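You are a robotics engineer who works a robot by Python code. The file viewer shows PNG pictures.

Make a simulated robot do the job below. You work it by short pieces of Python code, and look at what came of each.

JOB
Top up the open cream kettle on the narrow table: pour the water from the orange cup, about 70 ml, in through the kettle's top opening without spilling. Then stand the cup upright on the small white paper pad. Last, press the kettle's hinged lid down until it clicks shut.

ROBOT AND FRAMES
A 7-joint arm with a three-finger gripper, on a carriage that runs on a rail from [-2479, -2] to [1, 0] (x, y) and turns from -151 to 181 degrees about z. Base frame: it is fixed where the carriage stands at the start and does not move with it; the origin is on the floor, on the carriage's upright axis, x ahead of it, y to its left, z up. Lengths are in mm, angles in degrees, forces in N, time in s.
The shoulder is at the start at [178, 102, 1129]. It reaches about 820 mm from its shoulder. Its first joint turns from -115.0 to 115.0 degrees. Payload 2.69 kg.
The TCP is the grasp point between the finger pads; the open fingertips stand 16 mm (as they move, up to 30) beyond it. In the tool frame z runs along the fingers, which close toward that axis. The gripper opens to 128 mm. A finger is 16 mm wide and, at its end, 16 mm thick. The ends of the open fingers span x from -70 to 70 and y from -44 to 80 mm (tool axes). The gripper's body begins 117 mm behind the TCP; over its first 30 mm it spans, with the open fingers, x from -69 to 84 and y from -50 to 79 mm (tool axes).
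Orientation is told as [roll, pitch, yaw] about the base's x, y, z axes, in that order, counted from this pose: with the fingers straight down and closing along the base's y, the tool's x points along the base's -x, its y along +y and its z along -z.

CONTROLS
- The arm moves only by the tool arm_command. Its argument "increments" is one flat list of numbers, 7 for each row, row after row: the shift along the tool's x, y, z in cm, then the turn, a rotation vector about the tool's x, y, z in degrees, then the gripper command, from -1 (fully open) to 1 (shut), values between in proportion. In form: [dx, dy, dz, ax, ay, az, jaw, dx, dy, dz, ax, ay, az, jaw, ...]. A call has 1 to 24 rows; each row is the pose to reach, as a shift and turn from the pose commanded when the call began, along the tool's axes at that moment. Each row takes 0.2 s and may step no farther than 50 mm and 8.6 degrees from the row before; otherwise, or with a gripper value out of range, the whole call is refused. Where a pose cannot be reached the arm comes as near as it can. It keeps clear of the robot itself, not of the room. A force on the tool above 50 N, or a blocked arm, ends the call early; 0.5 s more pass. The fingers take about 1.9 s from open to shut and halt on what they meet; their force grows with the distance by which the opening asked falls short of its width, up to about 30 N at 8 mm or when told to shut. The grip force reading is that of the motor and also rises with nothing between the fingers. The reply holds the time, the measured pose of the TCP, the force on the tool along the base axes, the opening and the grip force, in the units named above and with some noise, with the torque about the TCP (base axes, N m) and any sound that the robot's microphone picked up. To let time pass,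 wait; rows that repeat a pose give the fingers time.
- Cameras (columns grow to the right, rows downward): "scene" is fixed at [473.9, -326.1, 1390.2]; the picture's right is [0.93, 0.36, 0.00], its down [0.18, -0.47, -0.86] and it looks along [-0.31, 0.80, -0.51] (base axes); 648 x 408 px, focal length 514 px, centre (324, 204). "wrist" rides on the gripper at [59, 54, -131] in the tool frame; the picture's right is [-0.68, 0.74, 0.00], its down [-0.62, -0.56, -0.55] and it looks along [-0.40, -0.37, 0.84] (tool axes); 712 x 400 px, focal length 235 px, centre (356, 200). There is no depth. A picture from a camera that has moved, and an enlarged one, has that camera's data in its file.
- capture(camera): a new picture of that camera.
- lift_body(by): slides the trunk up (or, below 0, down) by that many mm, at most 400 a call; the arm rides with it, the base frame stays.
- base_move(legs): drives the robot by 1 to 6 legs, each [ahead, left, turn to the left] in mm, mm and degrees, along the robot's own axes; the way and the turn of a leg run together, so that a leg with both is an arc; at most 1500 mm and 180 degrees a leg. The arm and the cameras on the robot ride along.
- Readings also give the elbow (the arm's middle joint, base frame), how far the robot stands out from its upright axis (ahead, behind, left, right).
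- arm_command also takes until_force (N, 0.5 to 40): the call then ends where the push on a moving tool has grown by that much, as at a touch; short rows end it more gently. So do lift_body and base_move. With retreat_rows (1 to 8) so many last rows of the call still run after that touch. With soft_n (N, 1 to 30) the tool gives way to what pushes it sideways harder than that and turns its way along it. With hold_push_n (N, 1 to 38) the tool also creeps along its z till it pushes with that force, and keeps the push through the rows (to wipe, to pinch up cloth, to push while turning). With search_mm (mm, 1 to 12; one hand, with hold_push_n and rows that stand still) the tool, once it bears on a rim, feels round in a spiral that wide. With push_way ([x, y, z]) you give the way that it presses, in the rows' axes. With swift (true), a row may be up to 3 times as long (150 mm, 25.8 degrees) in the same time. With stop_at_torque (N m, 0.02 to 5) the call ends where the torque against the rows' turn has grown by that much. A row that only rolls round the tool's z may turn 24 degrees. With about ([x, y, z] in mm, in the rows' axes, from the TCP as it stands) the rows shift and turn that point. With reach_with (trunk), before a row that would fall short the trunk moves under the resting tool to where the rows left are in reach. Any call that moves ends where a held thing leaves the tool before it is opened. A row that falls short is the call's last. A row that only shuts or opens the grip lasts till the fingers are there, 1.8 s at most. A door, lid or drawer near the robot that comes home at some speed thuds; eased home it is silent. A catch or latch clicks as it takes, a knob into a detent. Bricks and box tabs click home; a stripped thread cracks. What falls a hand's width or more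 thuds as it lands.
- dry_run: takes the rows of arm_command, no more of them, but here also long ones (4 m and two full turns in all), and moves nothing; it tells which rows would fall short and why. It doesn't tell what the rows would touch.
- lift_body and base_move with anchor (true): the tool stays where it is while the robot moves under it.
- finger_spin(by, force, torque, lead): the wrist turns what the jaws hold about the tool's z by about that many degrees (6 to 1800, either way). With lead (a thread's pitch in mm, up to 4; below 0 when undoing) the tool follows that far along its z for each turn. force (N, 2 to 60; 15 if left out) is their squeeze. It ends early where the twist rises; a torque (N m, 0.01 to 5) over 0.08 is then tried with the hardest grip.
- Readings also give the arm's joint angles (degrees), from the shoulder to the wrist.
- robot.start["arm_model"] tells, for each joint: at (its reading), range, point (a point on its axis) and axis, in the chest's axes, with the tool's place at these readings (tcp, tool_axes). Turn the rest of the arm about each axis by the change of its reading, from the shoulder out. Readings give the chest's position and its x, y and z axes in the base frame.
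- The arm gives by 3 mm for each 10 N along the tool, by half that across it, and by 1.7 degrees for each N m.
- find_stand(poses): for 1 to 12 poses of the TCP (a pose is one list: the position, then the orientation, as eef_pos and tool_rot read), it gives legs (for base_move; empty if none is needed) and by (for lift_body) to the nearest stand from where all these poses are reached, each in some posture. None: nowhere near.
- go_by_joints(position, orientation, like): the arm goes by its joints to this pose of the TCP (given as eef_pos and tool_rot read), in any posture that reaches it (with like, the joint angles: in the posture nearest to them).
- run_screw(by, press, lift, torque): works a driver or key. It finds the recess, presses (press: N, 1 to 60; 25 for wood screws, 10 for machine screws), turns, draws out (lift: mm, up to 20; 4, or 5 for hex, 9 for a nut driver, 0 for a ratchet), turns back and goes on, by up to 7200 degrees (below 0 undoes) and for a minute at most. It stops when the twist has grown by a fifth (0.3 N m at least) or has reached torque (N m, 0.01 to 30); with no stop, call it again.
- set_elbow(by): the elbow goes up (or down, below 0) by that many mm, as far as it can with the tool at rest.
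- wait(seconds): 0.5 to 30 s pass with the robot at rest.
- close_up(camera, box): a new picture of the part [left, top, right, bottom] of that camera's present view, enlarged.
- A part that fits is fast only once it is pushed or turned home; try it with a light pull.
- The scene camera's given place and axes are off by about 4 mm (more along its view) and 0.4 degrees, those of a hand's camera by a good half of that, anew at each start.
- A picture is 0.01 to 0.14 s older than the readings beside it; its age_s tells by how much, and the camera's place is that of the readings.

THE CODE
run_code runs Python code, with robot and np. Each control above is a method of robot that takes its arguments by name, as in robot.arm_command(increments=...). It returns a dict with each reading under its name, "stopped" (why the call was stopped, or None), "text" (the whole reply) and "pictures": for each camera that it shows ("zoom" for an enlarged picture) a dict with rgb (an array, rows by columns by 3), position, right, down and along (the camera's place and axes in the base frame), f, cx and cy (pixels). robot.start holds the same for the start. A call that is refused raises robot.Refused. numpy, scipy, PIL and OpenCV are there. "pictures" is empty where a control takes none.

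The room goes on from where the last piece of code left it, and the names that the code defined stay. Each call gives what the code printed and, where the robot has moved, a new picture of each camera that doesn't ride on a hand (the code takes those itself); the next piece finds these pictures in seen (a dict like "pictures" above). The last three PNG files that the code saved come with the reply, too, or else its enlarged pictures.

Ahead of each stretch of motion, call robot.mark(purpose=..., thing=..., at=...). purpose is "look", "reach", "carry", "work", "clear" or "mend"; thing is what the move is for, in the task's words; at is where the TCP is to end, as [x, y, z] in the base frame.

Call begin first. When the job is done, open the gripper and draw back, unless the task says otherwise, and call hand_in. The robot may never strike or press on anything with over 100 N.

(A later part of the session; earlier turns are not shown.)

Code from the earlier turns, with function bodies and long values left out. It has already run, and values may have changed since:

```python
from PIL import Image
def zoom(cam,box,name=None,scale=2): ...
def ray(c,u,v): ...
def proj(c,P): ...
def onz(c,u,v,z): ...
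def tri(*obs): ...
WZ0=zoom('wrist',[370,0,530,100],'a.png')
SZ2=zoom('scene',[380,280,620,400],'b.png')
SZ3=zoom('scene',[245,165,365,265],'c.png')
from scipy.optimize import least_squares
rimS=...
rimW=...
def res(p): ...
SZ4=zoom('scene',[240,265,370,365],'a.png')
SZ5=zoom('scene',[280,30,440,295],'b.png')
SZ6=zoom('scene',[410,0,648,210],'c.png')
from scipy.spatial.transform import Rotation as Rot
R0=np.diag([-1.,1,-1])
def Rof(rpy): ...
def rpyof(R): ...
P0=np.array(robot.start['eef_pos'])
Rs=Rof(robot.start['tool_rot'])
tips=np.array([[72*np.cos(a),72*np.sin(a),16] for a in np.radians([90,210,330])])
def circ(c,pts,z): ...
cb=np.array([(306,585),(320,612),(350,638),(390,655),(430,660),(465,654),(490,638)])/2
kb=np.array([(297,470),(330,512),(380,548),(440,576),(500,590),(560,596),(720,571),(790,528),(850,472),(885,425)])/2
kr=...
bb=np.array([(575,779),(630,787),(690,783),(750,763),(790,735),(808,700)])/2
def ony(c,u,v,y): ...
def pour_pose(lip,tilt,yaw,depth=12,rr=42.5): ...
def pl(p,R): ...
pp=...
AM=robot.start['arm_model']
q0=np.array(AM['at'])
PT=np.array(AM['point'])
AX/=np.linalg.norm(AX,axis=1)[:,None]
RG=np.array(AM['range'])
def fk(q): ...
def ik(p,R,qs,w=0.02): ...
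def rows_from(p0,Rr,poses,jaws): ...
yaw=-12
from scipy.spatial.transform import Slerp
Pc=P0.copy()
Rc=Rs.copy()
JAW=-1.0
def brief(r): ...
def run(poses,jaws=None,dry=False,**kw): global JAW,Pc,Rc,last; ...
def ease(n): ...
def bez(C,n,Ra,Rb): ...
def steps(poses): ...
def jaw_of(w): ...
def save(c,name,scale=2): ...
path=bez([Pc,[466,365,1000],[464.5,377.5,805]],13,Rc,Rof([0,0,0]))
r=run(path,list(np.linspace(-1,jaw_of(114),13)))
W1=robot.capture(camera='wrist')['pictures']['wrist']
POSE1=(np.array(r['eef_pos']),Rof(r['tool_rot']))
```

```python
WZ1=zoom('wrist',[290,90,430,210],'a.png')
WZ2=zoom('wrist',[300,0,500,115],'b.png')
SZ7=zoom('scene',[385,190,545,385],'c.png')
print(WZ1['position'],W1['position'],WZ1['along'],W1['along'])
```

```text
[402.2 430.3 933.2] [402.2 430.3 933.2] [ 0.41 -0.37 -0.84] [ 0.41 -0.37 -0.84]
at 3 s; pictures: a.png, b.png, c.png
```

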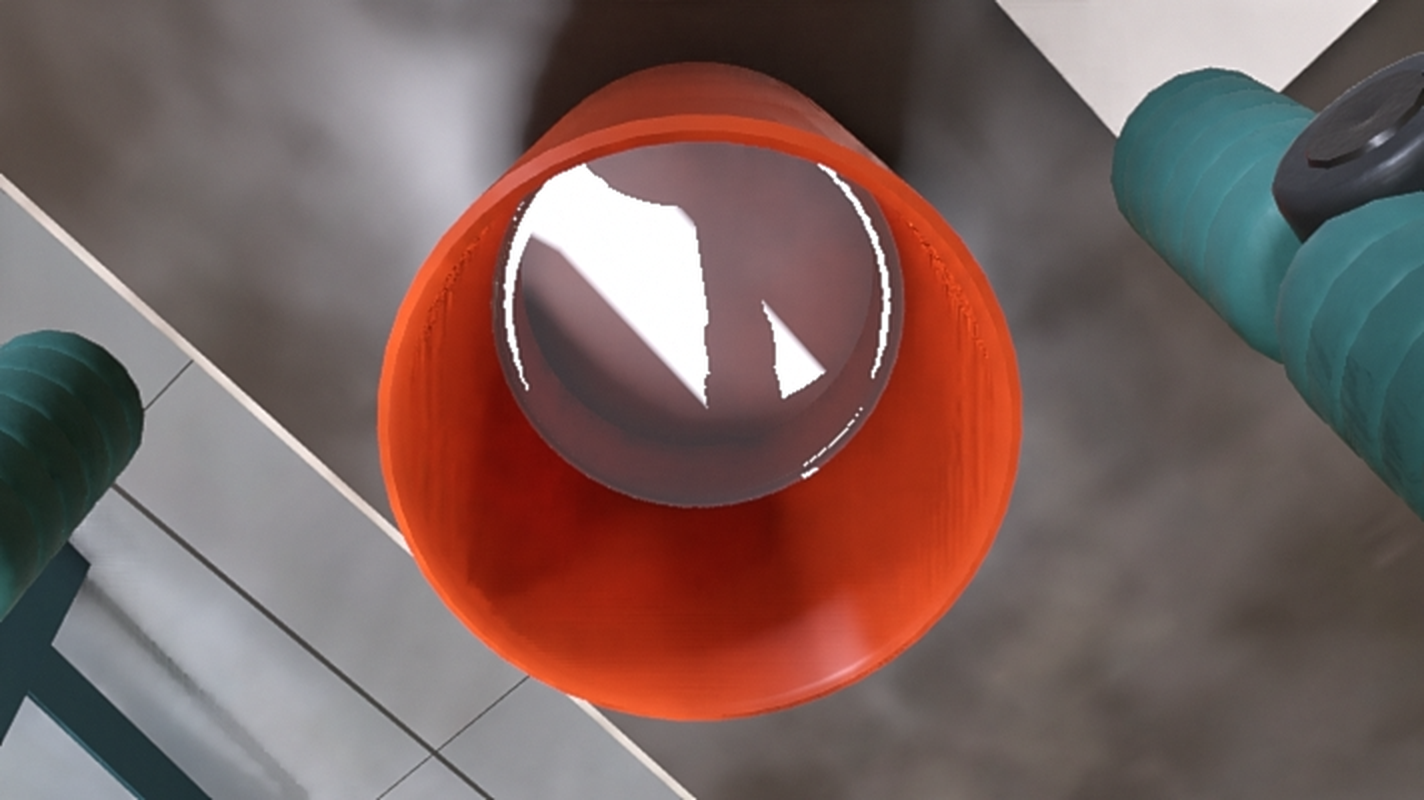

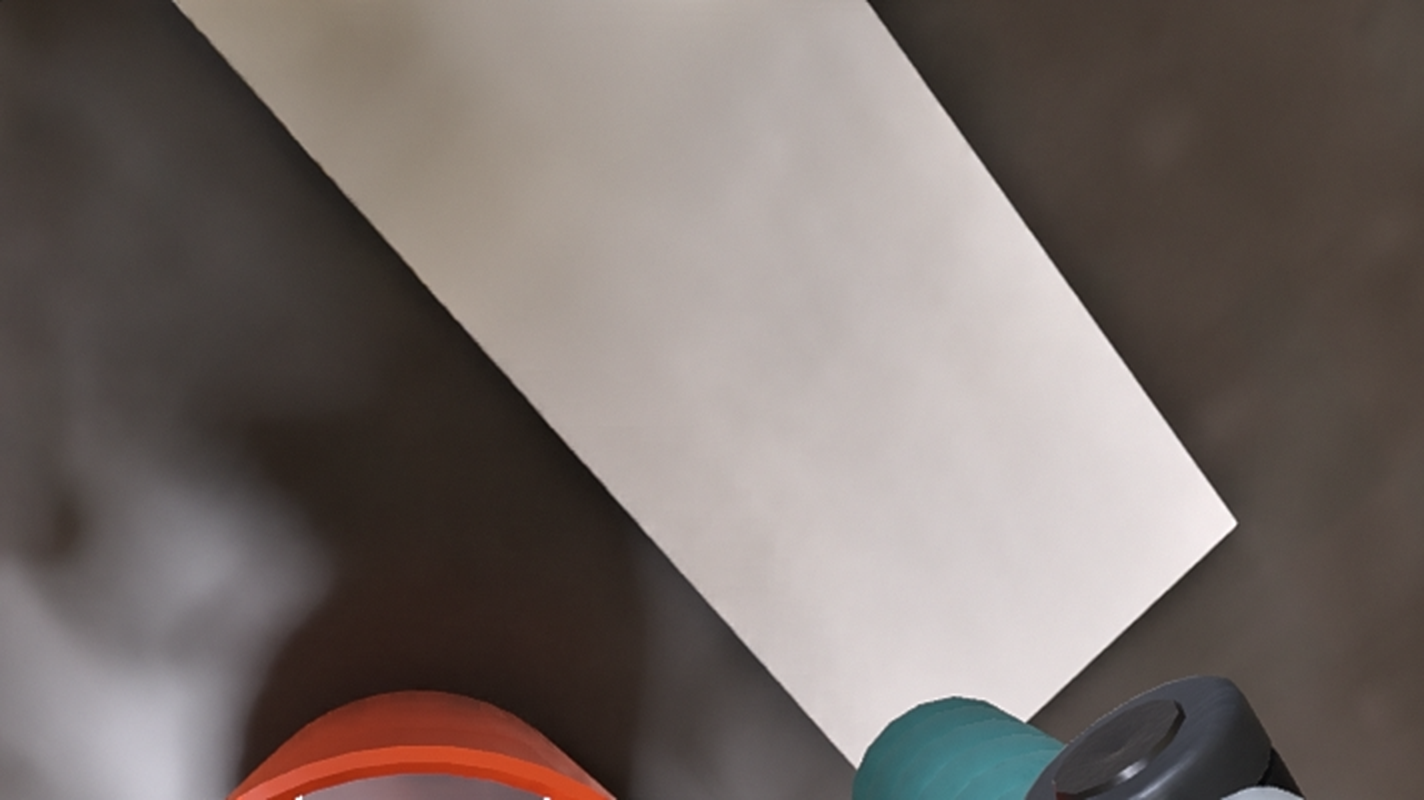

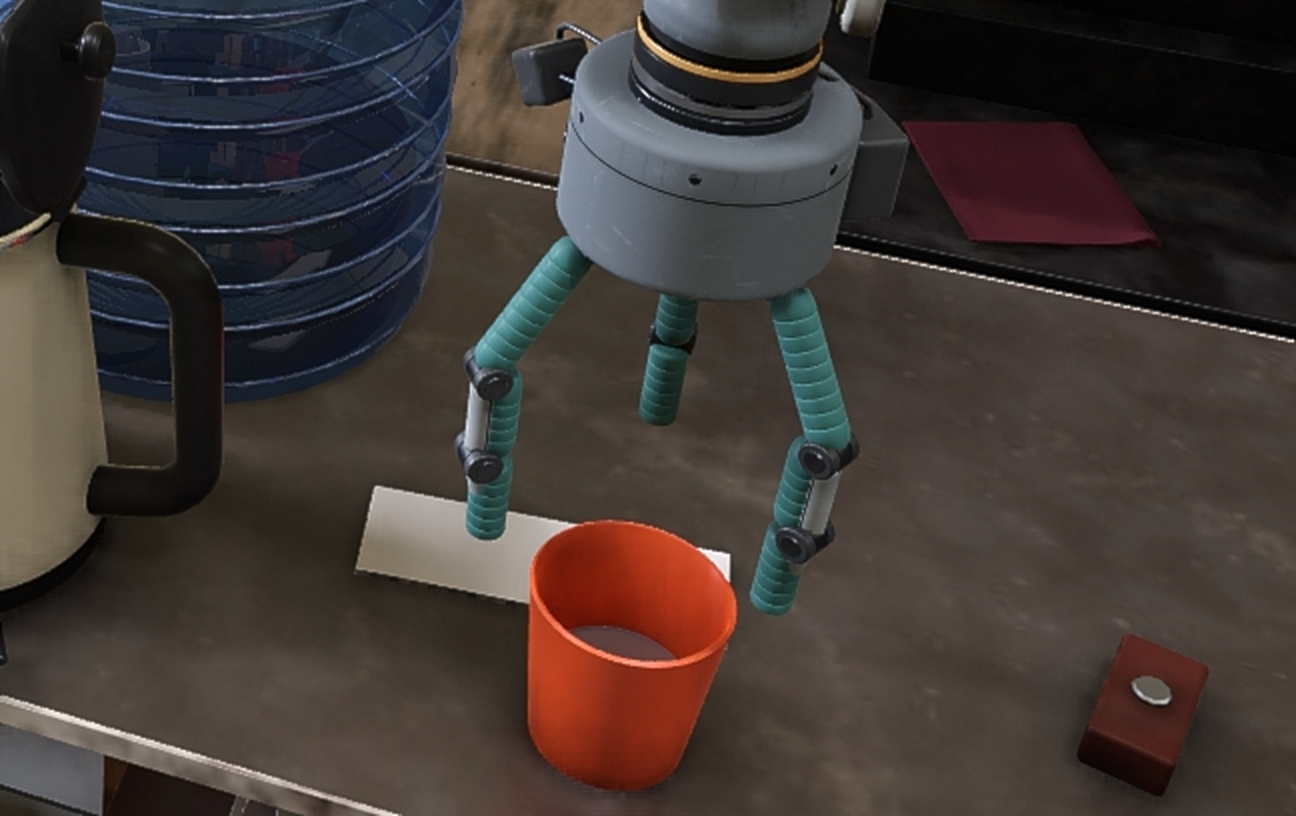

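```python
rimW1=np.array([(378,420),(392,330),(430,255),(490,190),(700,114),(905,183),(970,255),(1008,330),(1023,420),(1005,525),(950,615),(860,683),(700,721),(570,695),(470,632),(412,553)])/2
for z in(735,738,741): print(z,circ(WZ1,rimW1,z))
def adj(c,dp,dr,Rt=None):
    c2=dict(c)
    if Rt is not None: dp=Rt@dp;dr=Rt@dr
    M=Rot.from_rotvec(np.radians(dr)).as_matrix()
    c2['position']=np.array(c['position'])+dp
    for k in('right','down','along'): c2[k]=M@np.array(c[k])
    return c2
def rd(c,u,v,P):
    o,d=ray(c,u/2,v/2);e=np.cross(d,P-o);return e
def resid(x):
    S=lambda c:adj(c,x[0:3],x[3:6]);Wc=lambda c:adj(c,x[6:9],x[9:12],R0)
    cx,cy,cz,cr=x[12:16];zt,ye,zp=x[16:19];dot=x[19:22];pc=np.r_[x[22:24],zp];tz1=x[24];rb=x[25]
    r=[x[0:3]/3,x[3:6]/.3,x[6:9]/1.5,x[9:12]/.2]
    for c,pts,sg in((S(SZ2),rimS,1),(Wc(WZ0),rimW,1.5),(Wc(WZ1),rimW1,1)):
        r.append([(np.linalg.norm(onz(c,u,v,cz)[:2]-[cx,cy])-cr)/sg for u,v in pts])
    r.append([(np.linalg.norm(onz(S(SZ2),u,v,zt)[:2]-[cx,cy])-rb) for u,v in cb])
    r.append([(np.linalg.norm(onz(Wc(WZ1),u/2,v/2,zt)[:2]-[cx,cy])-rb) for u,v in((700,61),(640,72),(760,72))])
    r.append(rd(Wc(WZ0),1070,640,dot));r.append(rd(S(SZ2),1109,528,dot))
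    r.append(rd(Wc(WZ2),1237,523,pc)*1.5);r.append(rd(S(SZ2),564,354,pc)*1.5)
    for c,pts in((S(SZ2),((0,655),(535,815))),(Wc(WZ0),((0,257),(397,798))),(Wc(WZ1),((0,182),(688,799)))):
        r.append([(onz(c,u/2,v/2,zt)[1]-ye)/1.5 for u,v in pts])
    for t,(u,v) in zip(tips,((757,570),(983,768),(500,686))): r.append(rd(S(SZ6),u,v,P0+Rs@t))
    for a,(u,v) in zip(np.radians([90,210,330]),((657,415),(772,603),(485,529))):
        r.append(rd(S(SZ7),u,v,POSE1[0]+POSE1[1]@np.array([64.4*np.cos(a),64.4*np.sin(a),tz1])))
    return np.concatenate(r)
x0=np.r_[np.zeros(12),464,377,739,42.5,655,300,659,678,460,685,503,505,21,34]
sol=least_squares(resid,x0);X=sol.x
print(X[:6],X[6:12],'cup',X[12:16],'table,edge,padz',X[16:19],X[19:],np.std(sol.fun))
S=lambda c:adj(c,X[0:3],X[3:6]);Wc=lambda c,Rt=R0:adj(c,X[6:9],X[9:12],Rt)
zp=X[18]
padc=[onz(S(SZ2),u/2,v/2,zp) for u,v in((107,266),(82,374),(564,354))]+[onz(Wc(WZ0),674/2,129/2,zp)]
print(padc,np.mean(padc,0))
print([onz(Wc(WZ2),u/2,v/2,zp) for u,v in((172,0),(855,768),(868,0),(1237,523))])
print('kettle base',circ(S(SZ4),kb,X[16]))
for z in(846,850,854): print('kettle rim',z,circ(S(SZ3),kr,z))
print('bottle',circ(S(SZ5),bb,X[16]))
```

```text
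735 (array([466.2 , 374.79,  43.5 ]), 0.21)
738 (array([465.23, 375.63,  42.84]), 0.21)
741 (array([464.27, 376.47,  42.18]), 0.2)
[ 0.76  0.96  0.14 -0.04 -0.36 -0.3 ] [-2.42  0.22 -0.08  0.15 -0.06 -0.07] cup [467.3  376.1  740.8   42.28] table,edge,padz [657.43 296.94 660.86] [684.96 460.85 682.78 506.25 503.88  21.9   33.36] 0.3423408517887803
[array([336.7 , 489.25, 660.86]), array([342.01, 428.94, 660.86]), array([506.39, 504.  , 660.86]), array([512.26, 443.99, 660.86])] [424.34 466.55 660.86]
[array([359.41, 430.49, 660.86]), array([497.36, 442.55, 660.86]), array([419.28, 496.42, 660.86]), array([506.09, 503.81, 660.86])]
kettle base (array([140.61, 403.47,  77.64]), 0.7)
kettle rim 846 (array([137.95, 412.35,  58.89]), 0.32)
kettle rim 850 (array([140.43, 406.93,  58.46]), 0.32)
kettle rim 854 (array([142.9 , 401.51,  58.03]), 0.32)
bottle (array([183.02, 655.24, 140.07]), 0.44)
at 3 s; pictures: none, as the robot has not moved
```

```python
tgt=Pc+[2.3,0.5,-61.5]
path=bez([Pc,tgt],6,Rc,Rc)
jw=list(np.linspace(JAW,jaw_of(98),6))+[jaw_of(77.5)]
r=run(path+[path[-1]],jw)
W2=robot.capture(camera='wrist')['pictures']['wrist'];save(W2,'a.png')
SZ8=zoom('scene',[400,250,530,390],'b.png')
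```

```text
{'stopped': None, 'clock': 5.9, 'eef_pos': [466.0, 377.4, 743.2], 'tool_rot': [-0.2, 0.1, 0.2], 'contact_force': [-1.4, -0.3, 0.1], 'ft_torque': [0.0, -0.03, 0.0], 'grip_width': 80.9, 'grasp_force': 11.8, 'joint angles': [-56.3, 18.4, 68.3, 88.2, -7.5, 27.4, 31.2], 'robot x, y, heading': [1.2, 0.9, 0.2], 'chest position': [-0.9, -0.1, 1149.0]} []
at 6 s; pictures: scene, a.png, b.png
```

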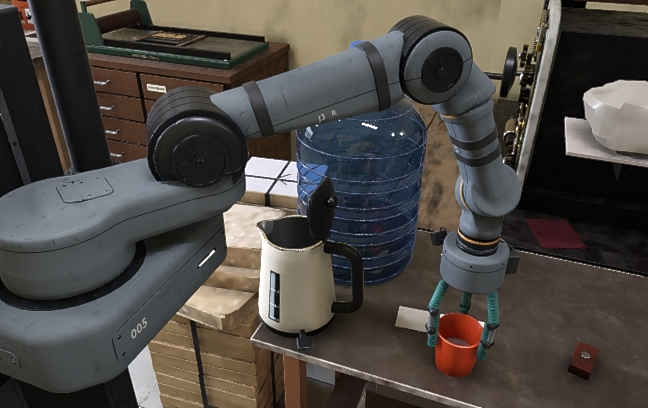

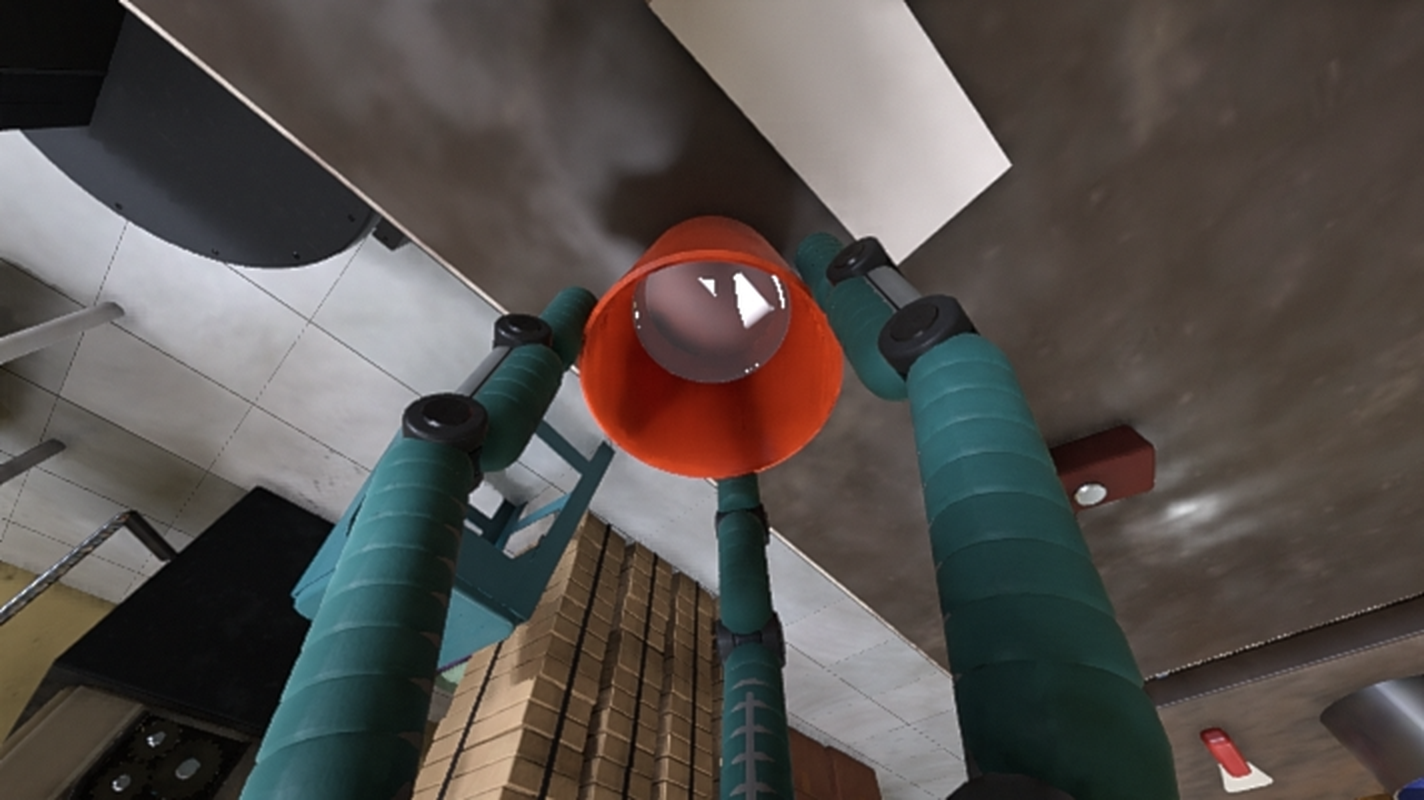

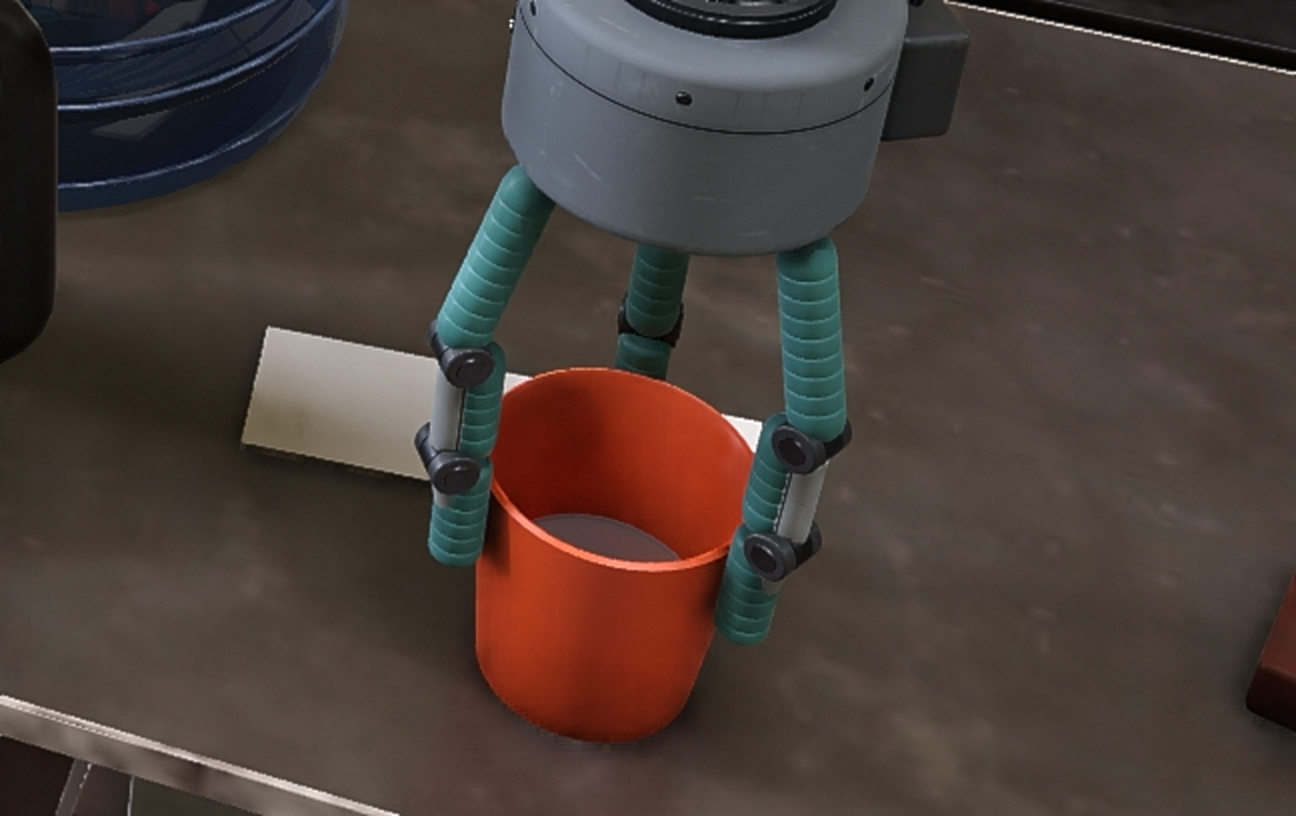

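```python
import cv2
GP=(np.array(r['eef_pos']),Rof(r['tool_rot']))
rimW2=np.array([(580,365),(590,320),(625,277),(712,249),(795,275),(832,320),(844,365),(835,405),(800,450),(712,479),(625,452),(590,408)])/2
print(circ(Wc(W2),rimW2,740.8),circ(W2,rimW2,740.8))
print(circ(S(SZ8),np.array([(507,392),(545,373),(590,367),(650,378),(720,413),(750,450),(492,487),(530,530),(600,564),(660,571),(715,562)])/2,740.8))
print(circ(S(SZ8),np.array([(478,665),(495,695),(530,722),(575,738),(615,742),(655,734),(680,714)])/2,657.4))
for z in(851.5,): print('rim',circ(S(SZ3),kr,z),'spout',onz(S(SZ3),252/2,490/2,z),'hinge',onz(S(SZ3),803/2,626/2,z+3),onz(S(SZ3),851/2,556/2,z+3))
for n,(u,v) in dict(tip=(833,92),knobtop=(890,303),knobbase=(822,300),hinge=(827,591),handle=(1000,670)).items(): print(n,ony(S(SZ3),u/2,v/2,405))
print('lid near edge',[ony(S(SZ3),u/2,v/2,y) for u,v,y in((682,330,352),(682,430,346),(700,530,350),(664,340,356))])
SZ9=zoom('scene',[275,170,365,250],'a.png')
```

```text
(array([465.76, 378.85,  42.74]), 0.22) (array([462.99, 379.05,  42.61]), 0.21)
(array([465.34, 378.8 ,  42.12]), 0.45)
(array([464.87, 380.43,  34.24]), 0.26)
rim (array([141.35, 404.9 ,  58.3 ]), 0.32) spout [ 62.52 399.54 851.5 ] hinge [204.18 390.84 854.5 ] [204.46 420.74 854.5 ]
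tip [204.73 405.   981.54]
knobtop [218.25 405.   933.14]
knobbase [202.7  405.   930.53]
hinge [204.54 405.   854.94]
handle [245.91 405.   843.96]
lid near edge [array([192.03, 352.  , 950.23]), array([194.29, 346.  , 930.16]), array([196.45, 350.  , 903.58]), array([186.32, 356.  , 944.34])]
at 6 s; pictures: a.png
```

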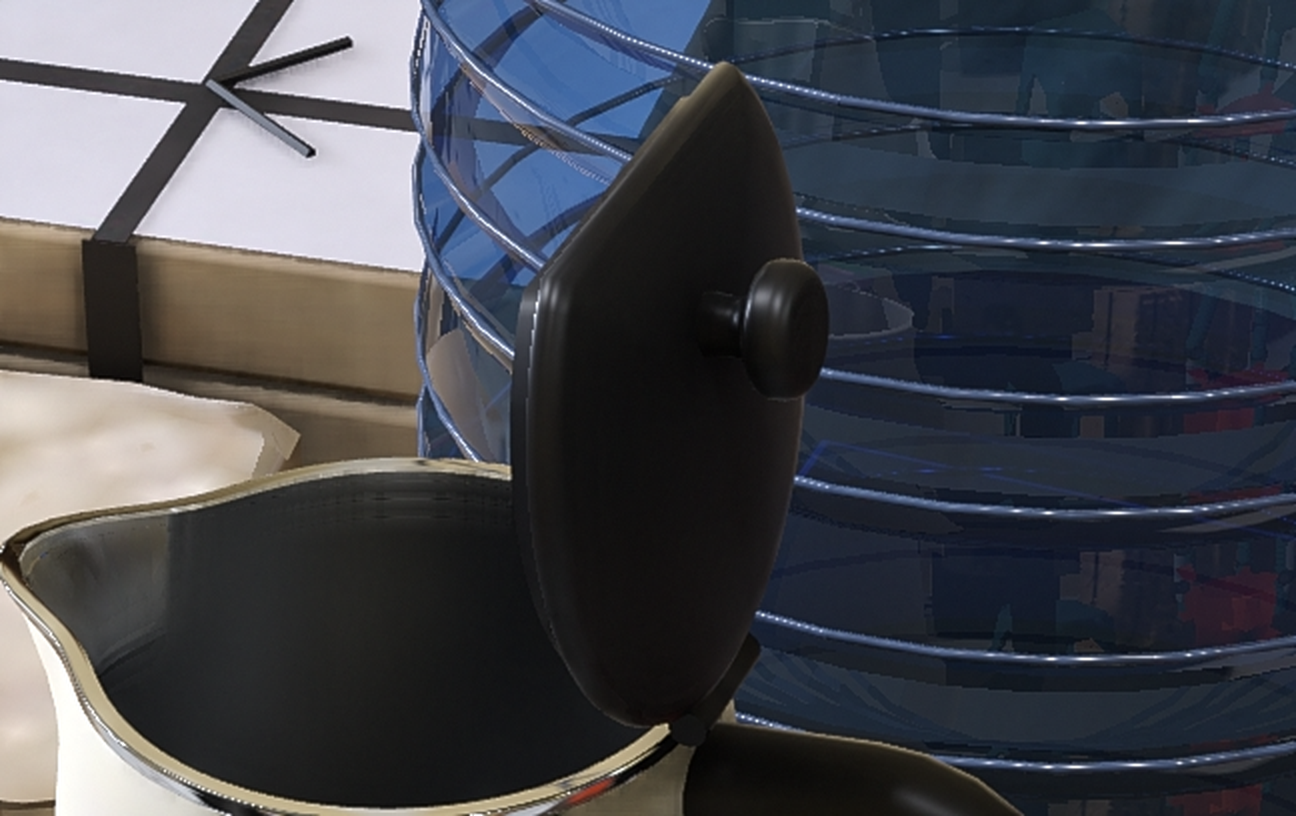

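```python
for h in(36,40,44,48): print(h,ony(S(SZ9),545/2,275/2,405-h),ony(S(SZ9),727/2,63/2,405+h))
from scipy.spatial import cKDTree
KC=np.array([141.,404.5,851.5]);HG=np.array([204.3,405,854.5]);BC=np.array([183,655.])
def lidpts(ang,HG=HG):
    a=np.radians(ang);e=np.array([-np.cos(a),0,np.sin(a)]);n=np.array([np.sin(a),0,np.cos(a)])
    return np.array([HG+e*s+[0,y,0]+n*t for s in np.arange(0,106,3) for y in np.arange(-60,61,3) for t in(-6,5) if (s-63)**2+y*y<=60**2])
th=np.radians(np.arange(0,360,3))
rimpts=np.array([KC+[rr*np.cos(a),rr*np.sin(a),2] for a in th for rr in(56,61)]+[KC+[-45-35*f,s*38*(1-f),2] for f in np.linspace(0,1,15) for s in(-1,1)])
TL=cKDTree(lidpts(80));TR=cKDTree(rimpts)
RIMZ=2.5
def hand_spheres(rf=49,cup=True):
    Sx=[]
    if cup:
        for f in np.linspace(0,1,15):
            for a in th[::2]: Sx.append([(42.5-8.5*f)*np.cos(a),(42.5-8.5*f)*np.sin(a)+1.5+1.5*f,RIMZ+83.5*f,0])
    for a in np.radians([90,210,330]):
        e=np.array([np.cos(a),np.sin(a),0]);t=np.array([-np.sin(a),np.cos(a),0])
        for z in np.arange(-48,22,4): Sx.append([*(e*rf+[0,0,z]),9])
        for z in(-6,-47):
            for s in(-7,0,7): Sx.append([*(e*(rf+10)+t*s+[0,0,z]),8])
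        for f in np.linspace(0,1,12): Sx.append([*(e*((rf+10)*(1-f)+40*f)+[0,0,-47-65*f]),9.5])
    for z in np.arange(-117,-290,-8):
        for a in th[::4]: Sx.append([50*np.cos(a),50*np.sin(a),z,0])
    Sx+= [[62,57,-135,26],[-55,15,-135,24]]
    return np.array(Sx)
HS=hand_spheres()
def clear(p,R,HS=HS):
    Q=p+HS[:,:3]@R.T
    return (TL.query(Q)[0]-HS[:,3]).min().round(1),(TR.query(Q)[0]-HS[:,3]).min().round(1),(np.linalg.norm(Q[:,:2]-BC,axis=1)-141-HS[:,3]).min().round(1)
for yaw in(0,-10,-20):
  for lip in([118,412,888],[112,412,888]):
    print(yaw,lip,[tuple(map(float,clear(*pour_pose(lip,t,yaw,-RIMZ,41)))) for t in(58,75,90,102)])
```

```text
36 [186.43 369.   956.22] [191.55 441.   961.62]
40 [188.09 365.   958.72] [190.07 445.   959.38]
44 [189.75 361.   961.22] [188.59 449.   957.14]
48 [191.41 357.   963.72] [187.11 453.   954.91]
0 [118, 412, 888] [(4.4, 9.9, 0.6), (6.3, 27.1, 9.4), (8.4, 32.4, 21.5), (8.8, 22.4, 29.4)]
0 [112, 412, 888] [(10.2, 10.8, 2.7), (12.1, 27.5, 11.1), (14.3, 32.0, 22.7), (14.7, 23.2, 30.9)]
-10 [118, 412, 888] [(8.5, 8.6, -1.4), (9.5, 26.7, 9.6), (10.7, 32.0, 26.1), (11.6, 21.8, 30.7)]
-10 [112, 412, 888] [(14.4, 9.0, 0.4), (15.5, 26.9, 11.2), (16.6, 32.1, 27.1), (17.5, 22.1, 32.2)]
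-20 [118, 412, 888] [(10.6, 6.8, -1.4), (11.3, 26.1, 9.6), (10.2, 32.0, 26.1), (10.4, 21.5, 30.7)]
-20 [112, 412, 888] [(16.5, 7.0, 0.2), (16.9, 26.2, 11.3), (15.7, 32.0, 28.1), (16.2, 21.6, 32.4)]
at 6 s; pictures: none, as the robot has not moved
```

```python
YAW=-6
carry=np.array([485.,255,985])
path=bez([Pc,Pc+[0,0,130],[475,330,965],carry],14,Rc,Rof([0,0,YAW]))
sh=np.array([380.,0,0])
test=[path[3],path[8],path[-1]]+[(lambda a:(a[0]+sh,a[1]))(pour_pose(l,t,YAW,-RIMZ,41)) for t,l in((20,[108,300,955]),(45,[114,380,915]),(60,[115,399,894]),(80,[115,410,885]),(102,[115,415,885]))]
print(steps(path),run(test,dry=True))
robot.mark(purpose='carry',thing='orange cup',at=[105,255,985])
r=run(path,jaw_of(74.2))
W3=robot.capture(camera='wrist')['pictures']['wrist'];save(W3,'a.png')
```

```text
(np.float64(30.96970415026553), np.float64(0.6384839650145778)) every row is in reach
{'stopped': None, 'clock': 9.1, 'eef_pos': [485.6, 253.1, 984.9], 'tool_rot': [-0.2, 0.1, -5.8], 'contact_force': [0.4, -0.6, -1.4], 'ft_torque': [-0.01, 0.02, 0.0], 'grip_width': 80.9, 'grasp_force': 23.4, 'joint angles': [-48.9, 26.0, 25.3, 106.6, -15.2, 56.3, 13.8], 'robot x, y, heading': [1.3, 0.9, 0.2], 'chest position': [-0.7, -0.6, 1148.5]} []
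at 9 s; pictures: scene, a.png
```

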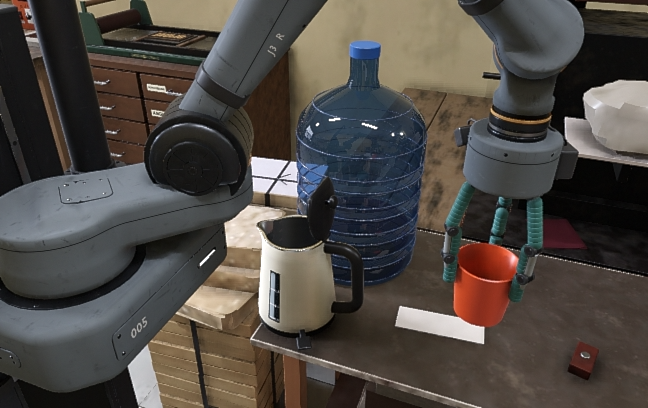

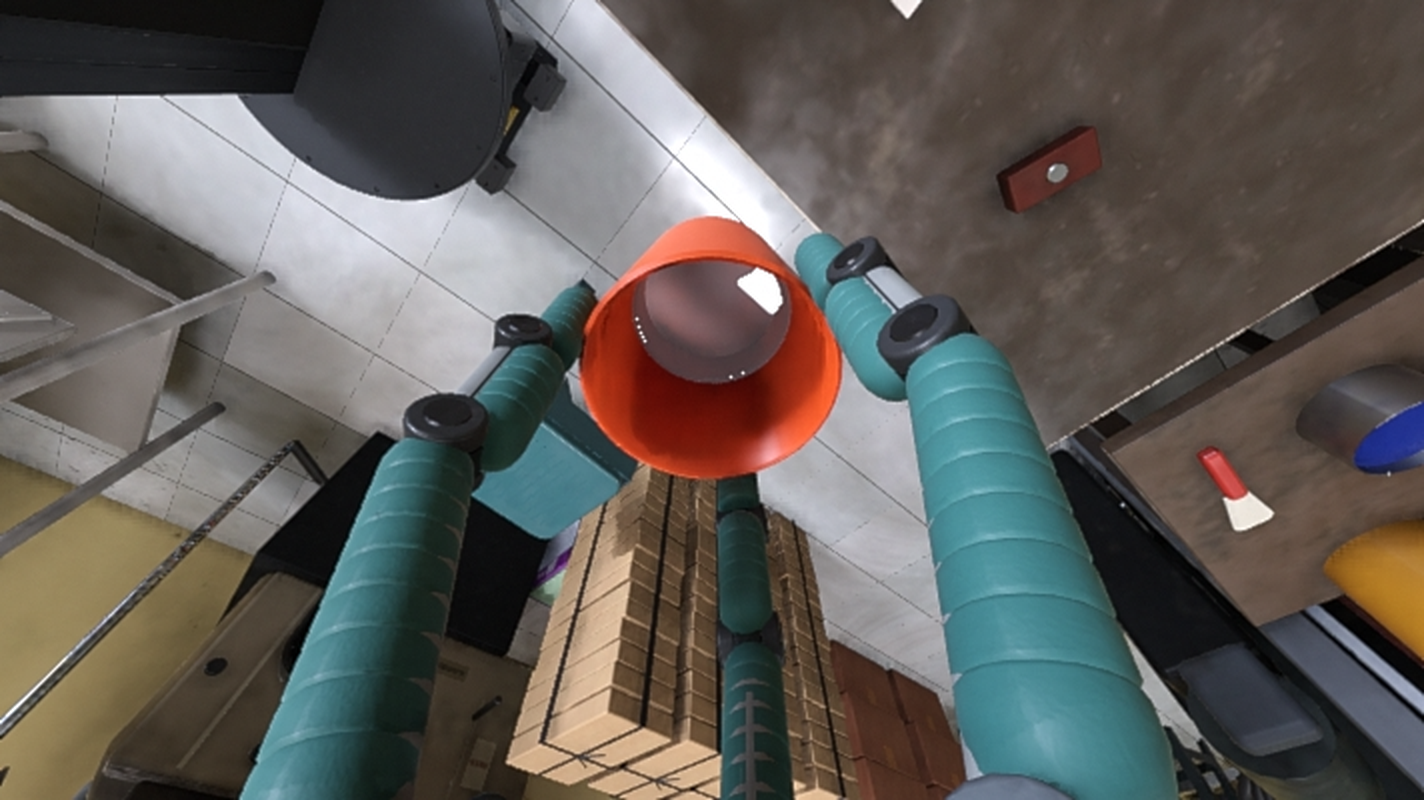

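```python
before=r
print(r['stands out'])
r=robot.base_move(legs=[[-380,0,0]]);print(r['text'])
W4=robot.capture(camera='wrist')['pictures']['wrist'];save(W4,'a.png');POSE4=(np.array(r['eef_pos']),Rof(r['tool_rot']))
```

```text
[558.0, 2687.0, 339.0, 219.0]
clock: 11.3
eef_pos: [109.3, 251.8, 984.8]
tool_rot: [-0.2, -0.1, -6.0]
contact_force: [-1.0, 0.5, -1.3]
ft_torque: [0.0, -0.06, -0.02]
grip_width: 80.9
grasp_force: 22.8
joint angles: [-49.0, 26.1, 25.2, 106.8, -15.2, 56.0, 14.0]
elbow: [-72.0, 177.7, 1392.5]
trunk travel left (down, up): [-767.0, 223.0]
robot x, y, heading: [-379.2, -0.5, -0.1]
stands out: [589.0, 2312.0, 339.0, 219.0]
chest position: [-379.6, -0.7, 1150.0]
chest axes: [[1.0, -0.0031, 0.0016], [0.0031, 1.0, 0.0], [-0.0016, 0.0, 1.0]]
at 11 s; pictures: scene, a.png
```

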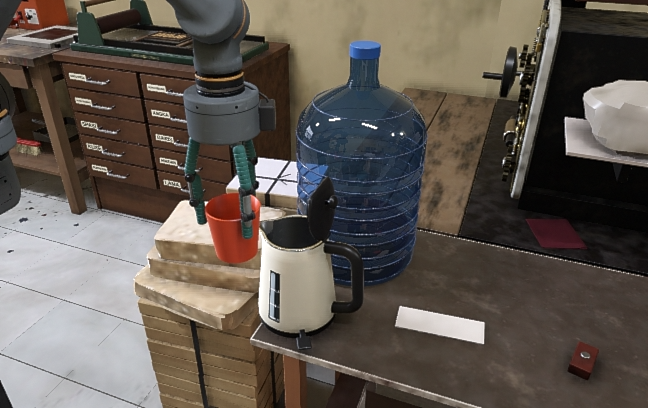

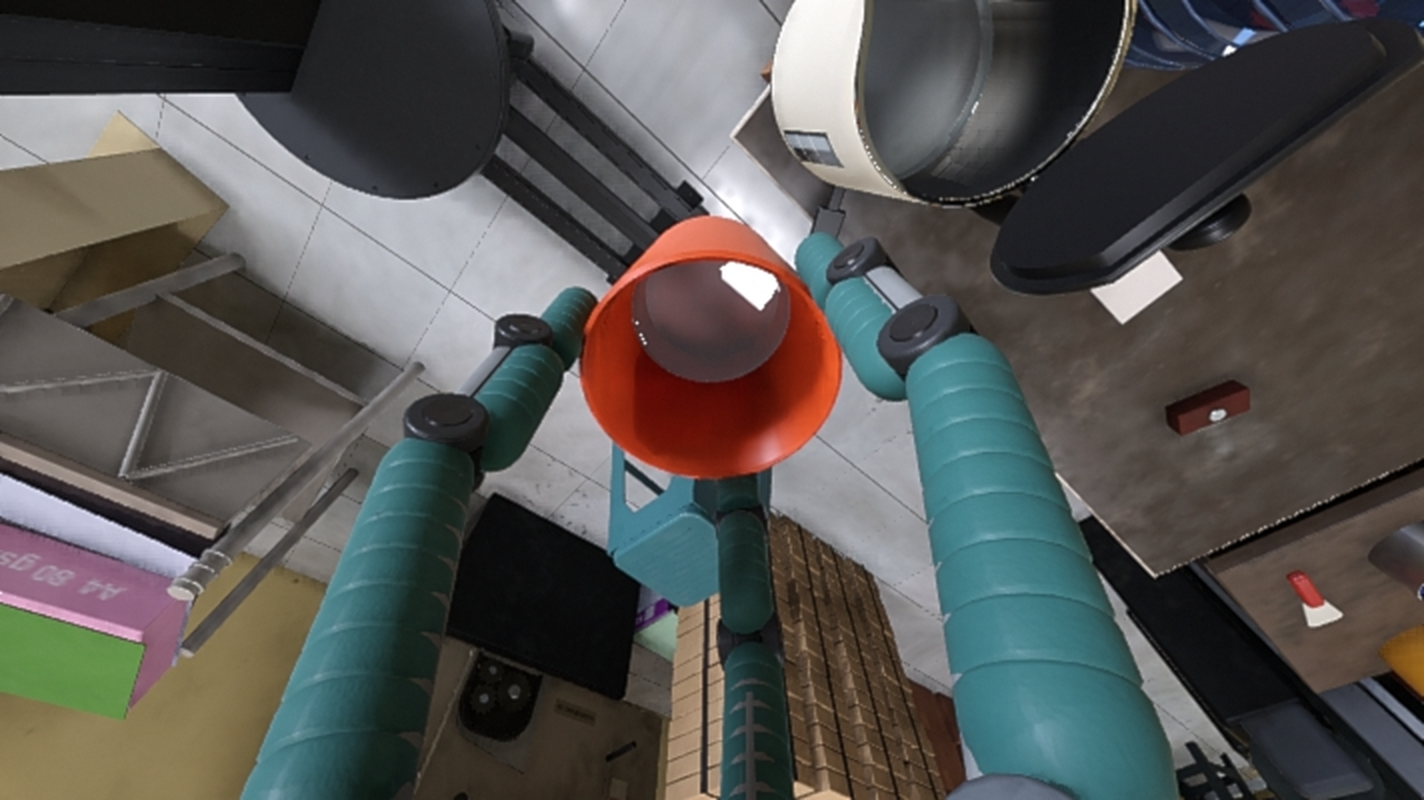

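```python
def overlay(c,cadj,sets,name,scale=2):
    im=np.array(Image.fromarray(c['rgb']).resize((c['rgb'].shape[1]*scale,c['rgb'].shape[0]*scale),Image.LANCZOS))
    for P,col in sets:
        P=np.atleast_2d(P);ok=(P-cadj['position'])@cadj['along']>10
        for u,v in proj(cadj,P[ok])*scale:
            if abs(u)<5000 and abs(v)<5000: cv2.circle(im,(int(round(u)),int(round(v))),2,col,-1)
    Image.fromarray(im).save(name)
def ring(c,rad): return np.array([[c[0]+rad*np.cos(a),c[1]+rad*np.sin(a),c[2]] for a in th])
def lidout(ang,HG=HG,t=0):
    a=np.radians(ang);e=np.array([-np.cos(a),0,np.sin(a)]);n=np.array([np.sin(a),0,np.cos(a)])
    return np.array([HG+e*min(63+59*np.cos(b),105)+[0,59*np.sin(b),0]+n*t for b in th])
def cuprings(p,R): return p+np.r_[ring([0,1.5,RIMZ],42.4),ring([0,3,RIMZ+83.5],33.8)]@R.T
WZ4=zoom('wrist',[360,0,712,180]);SZ10=zoom('scene',[180,165,380,275])
sets=[(ring(KC,58.3),(0,255,0)),(lidout(80),(255,255,0)),(cuprings(*POSE4),(0,255,255)),(ring([*BC,900],140),(255,0,255)),(ring([*BC,657],140),(255,0,255)),(padc,(255,0,0)),(X[19:22],(255,0,0))]
overlay(WZ4,Wc(WZ4,POSE4[1]),sets,'a.png');overlay(SZ10,S(SZ10),sets,'b.png')
```

```text
at 11 s; pictures: a.png, b.png
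```

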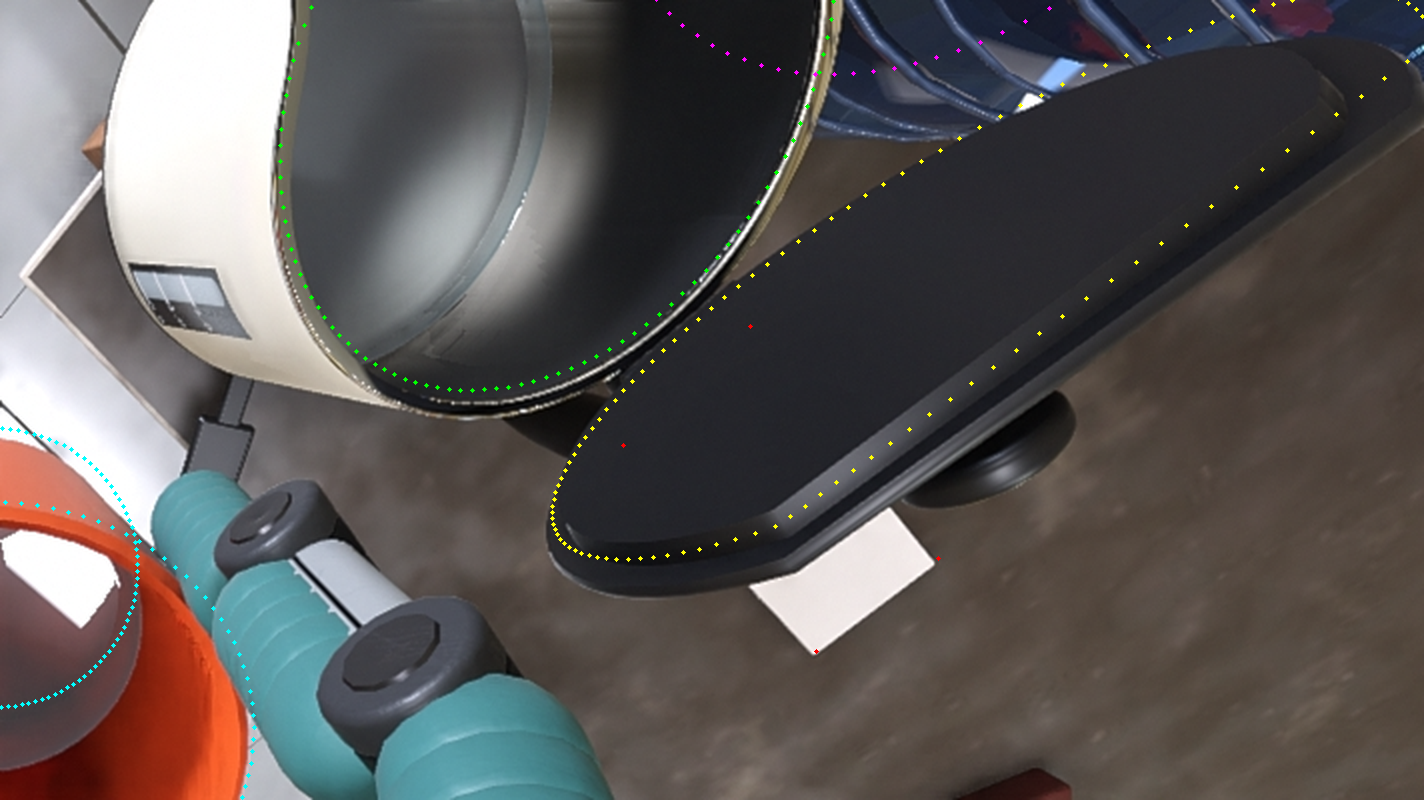

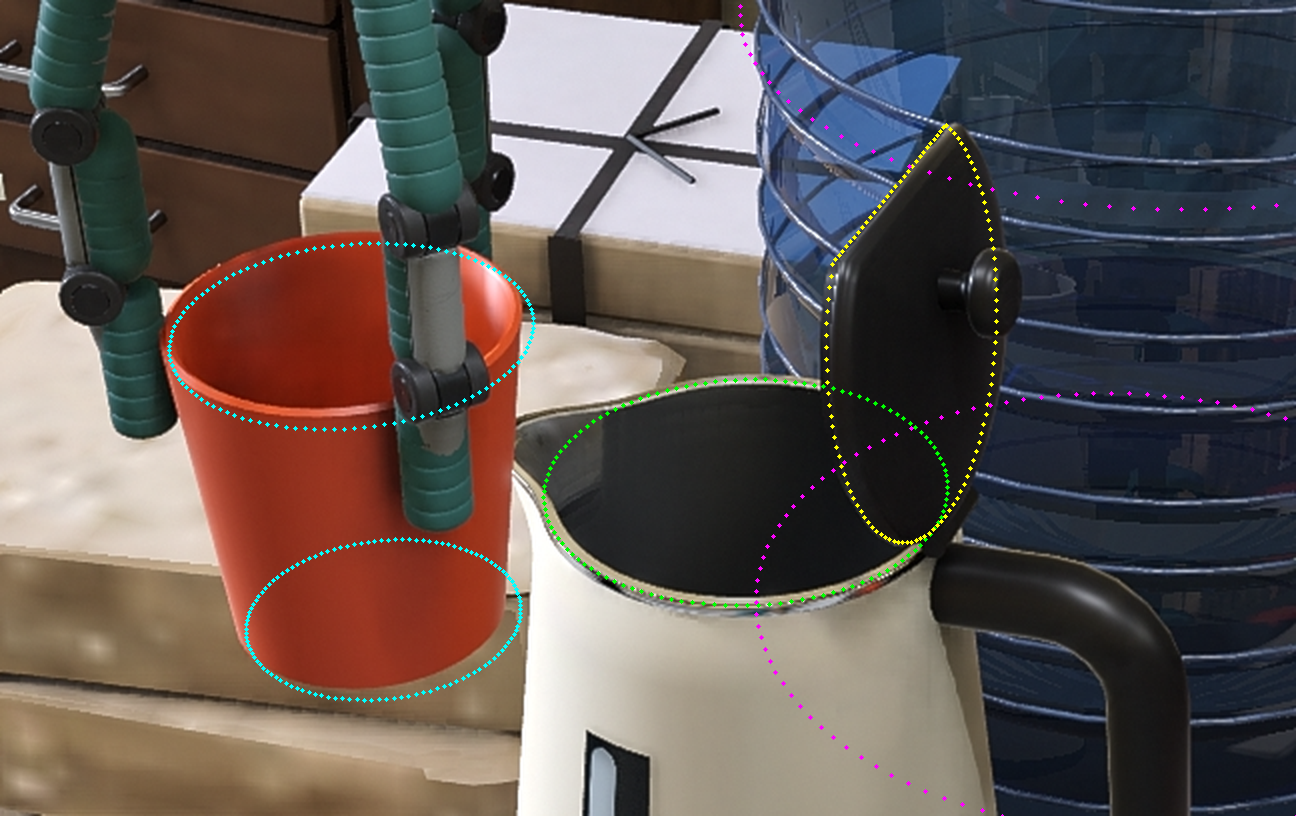

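```python
c4=Wc(WZ4,POSE4[1])
for z in(657,700,750): print(z,[onz(c4,u/2,v/2,z) for u,v in((815,132),(870,139),(940,141))])
kw=np.array([(276,200),(290,280),(330,350),(390,395),(470,410),(550,393),(680,310),(750,230),(800,140),(828,50),(833,0)])/2
for z in(848,851.5,855,858): print(z,circ(c4,kw,z),circ(S(SZ3),kr,z))
print('corner',onz(c4,20/2,275/2,657.4),onz(S(SZ4),203/2,601/2,657.4))
print('pad',onz(c4,934/2,564/2,zp),onz(c4,815/2,655/2,zp),padc[2:])
cs=np.array([(163,345),(185,290),(250,250),(350,232),(505,268),(522,310),(505,360),(380,412),(310,418),(230,408),(180,382)])/2
print('cup rim by scene',circ(S(SZ10),cs,982.3))
print('lid corners',tri((c4,800/2,566/2),(S(SZ9),545/2,275/2)))
WZ5=zoom('wrist',[540,0,712,70],'a.png')
SZ11=zoom('scene',[280,60,440,300]);overlay(SZ11,S(SZ11),[(ring([*BC,z],140),(255,0,255)) for z in(657,780,900)],'b.png')
```

```text
657 [array([289.82, 538.58, 657.  ]), array([308.3 , 551.95, 657.  ]), array([329.59, 569.92, 657.  ])]
700 [array([267.86, 517.39, 700.  ]), array([284.61, 529.5 , 700.  ]), array([303.9 , 545.79, 700.  ])]
750 [array([242.33, 492.75, 750.  ]), array([257.06, 503.4 , 750.  ]), array([274.02, 517.73, 750.  ])]
848 (array([144.86, 403.15,  60.01]), 0.25) (array([139.19, 409.64,  58.68]), 0.32)
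851.5 (array([143.7 , 401.96,  59.22]), 0.25) (array([141.35, 404.9 ,  58.3 ]), 0.32)
855 (array([142.53, 400.78,  58.44]), 0.25) (array([143.52, 400.16,  57.92]), 0.31)
858 (array([141.53, 399.77,  57.76]), 0.25) (array([145.37, 396.09,  57.59]), 0.31)
corner [ 89.54 295.75 657.4 ] [ 88.69 298.01 657.4 ]
pad [508.22 501.67 660.86] [514.35 442.48 660.86] [array([506.39, 504.  , 660.86]), array([512.26, 443.99, 660.86])]
cup rim by scene (array([105.06, 257.05,  42.93]), 0.58)
lid corners (array([190.67, 360.68, 962.48]), [1.1, 1.1])
at 11 s; pictures: a.png, b.png
```

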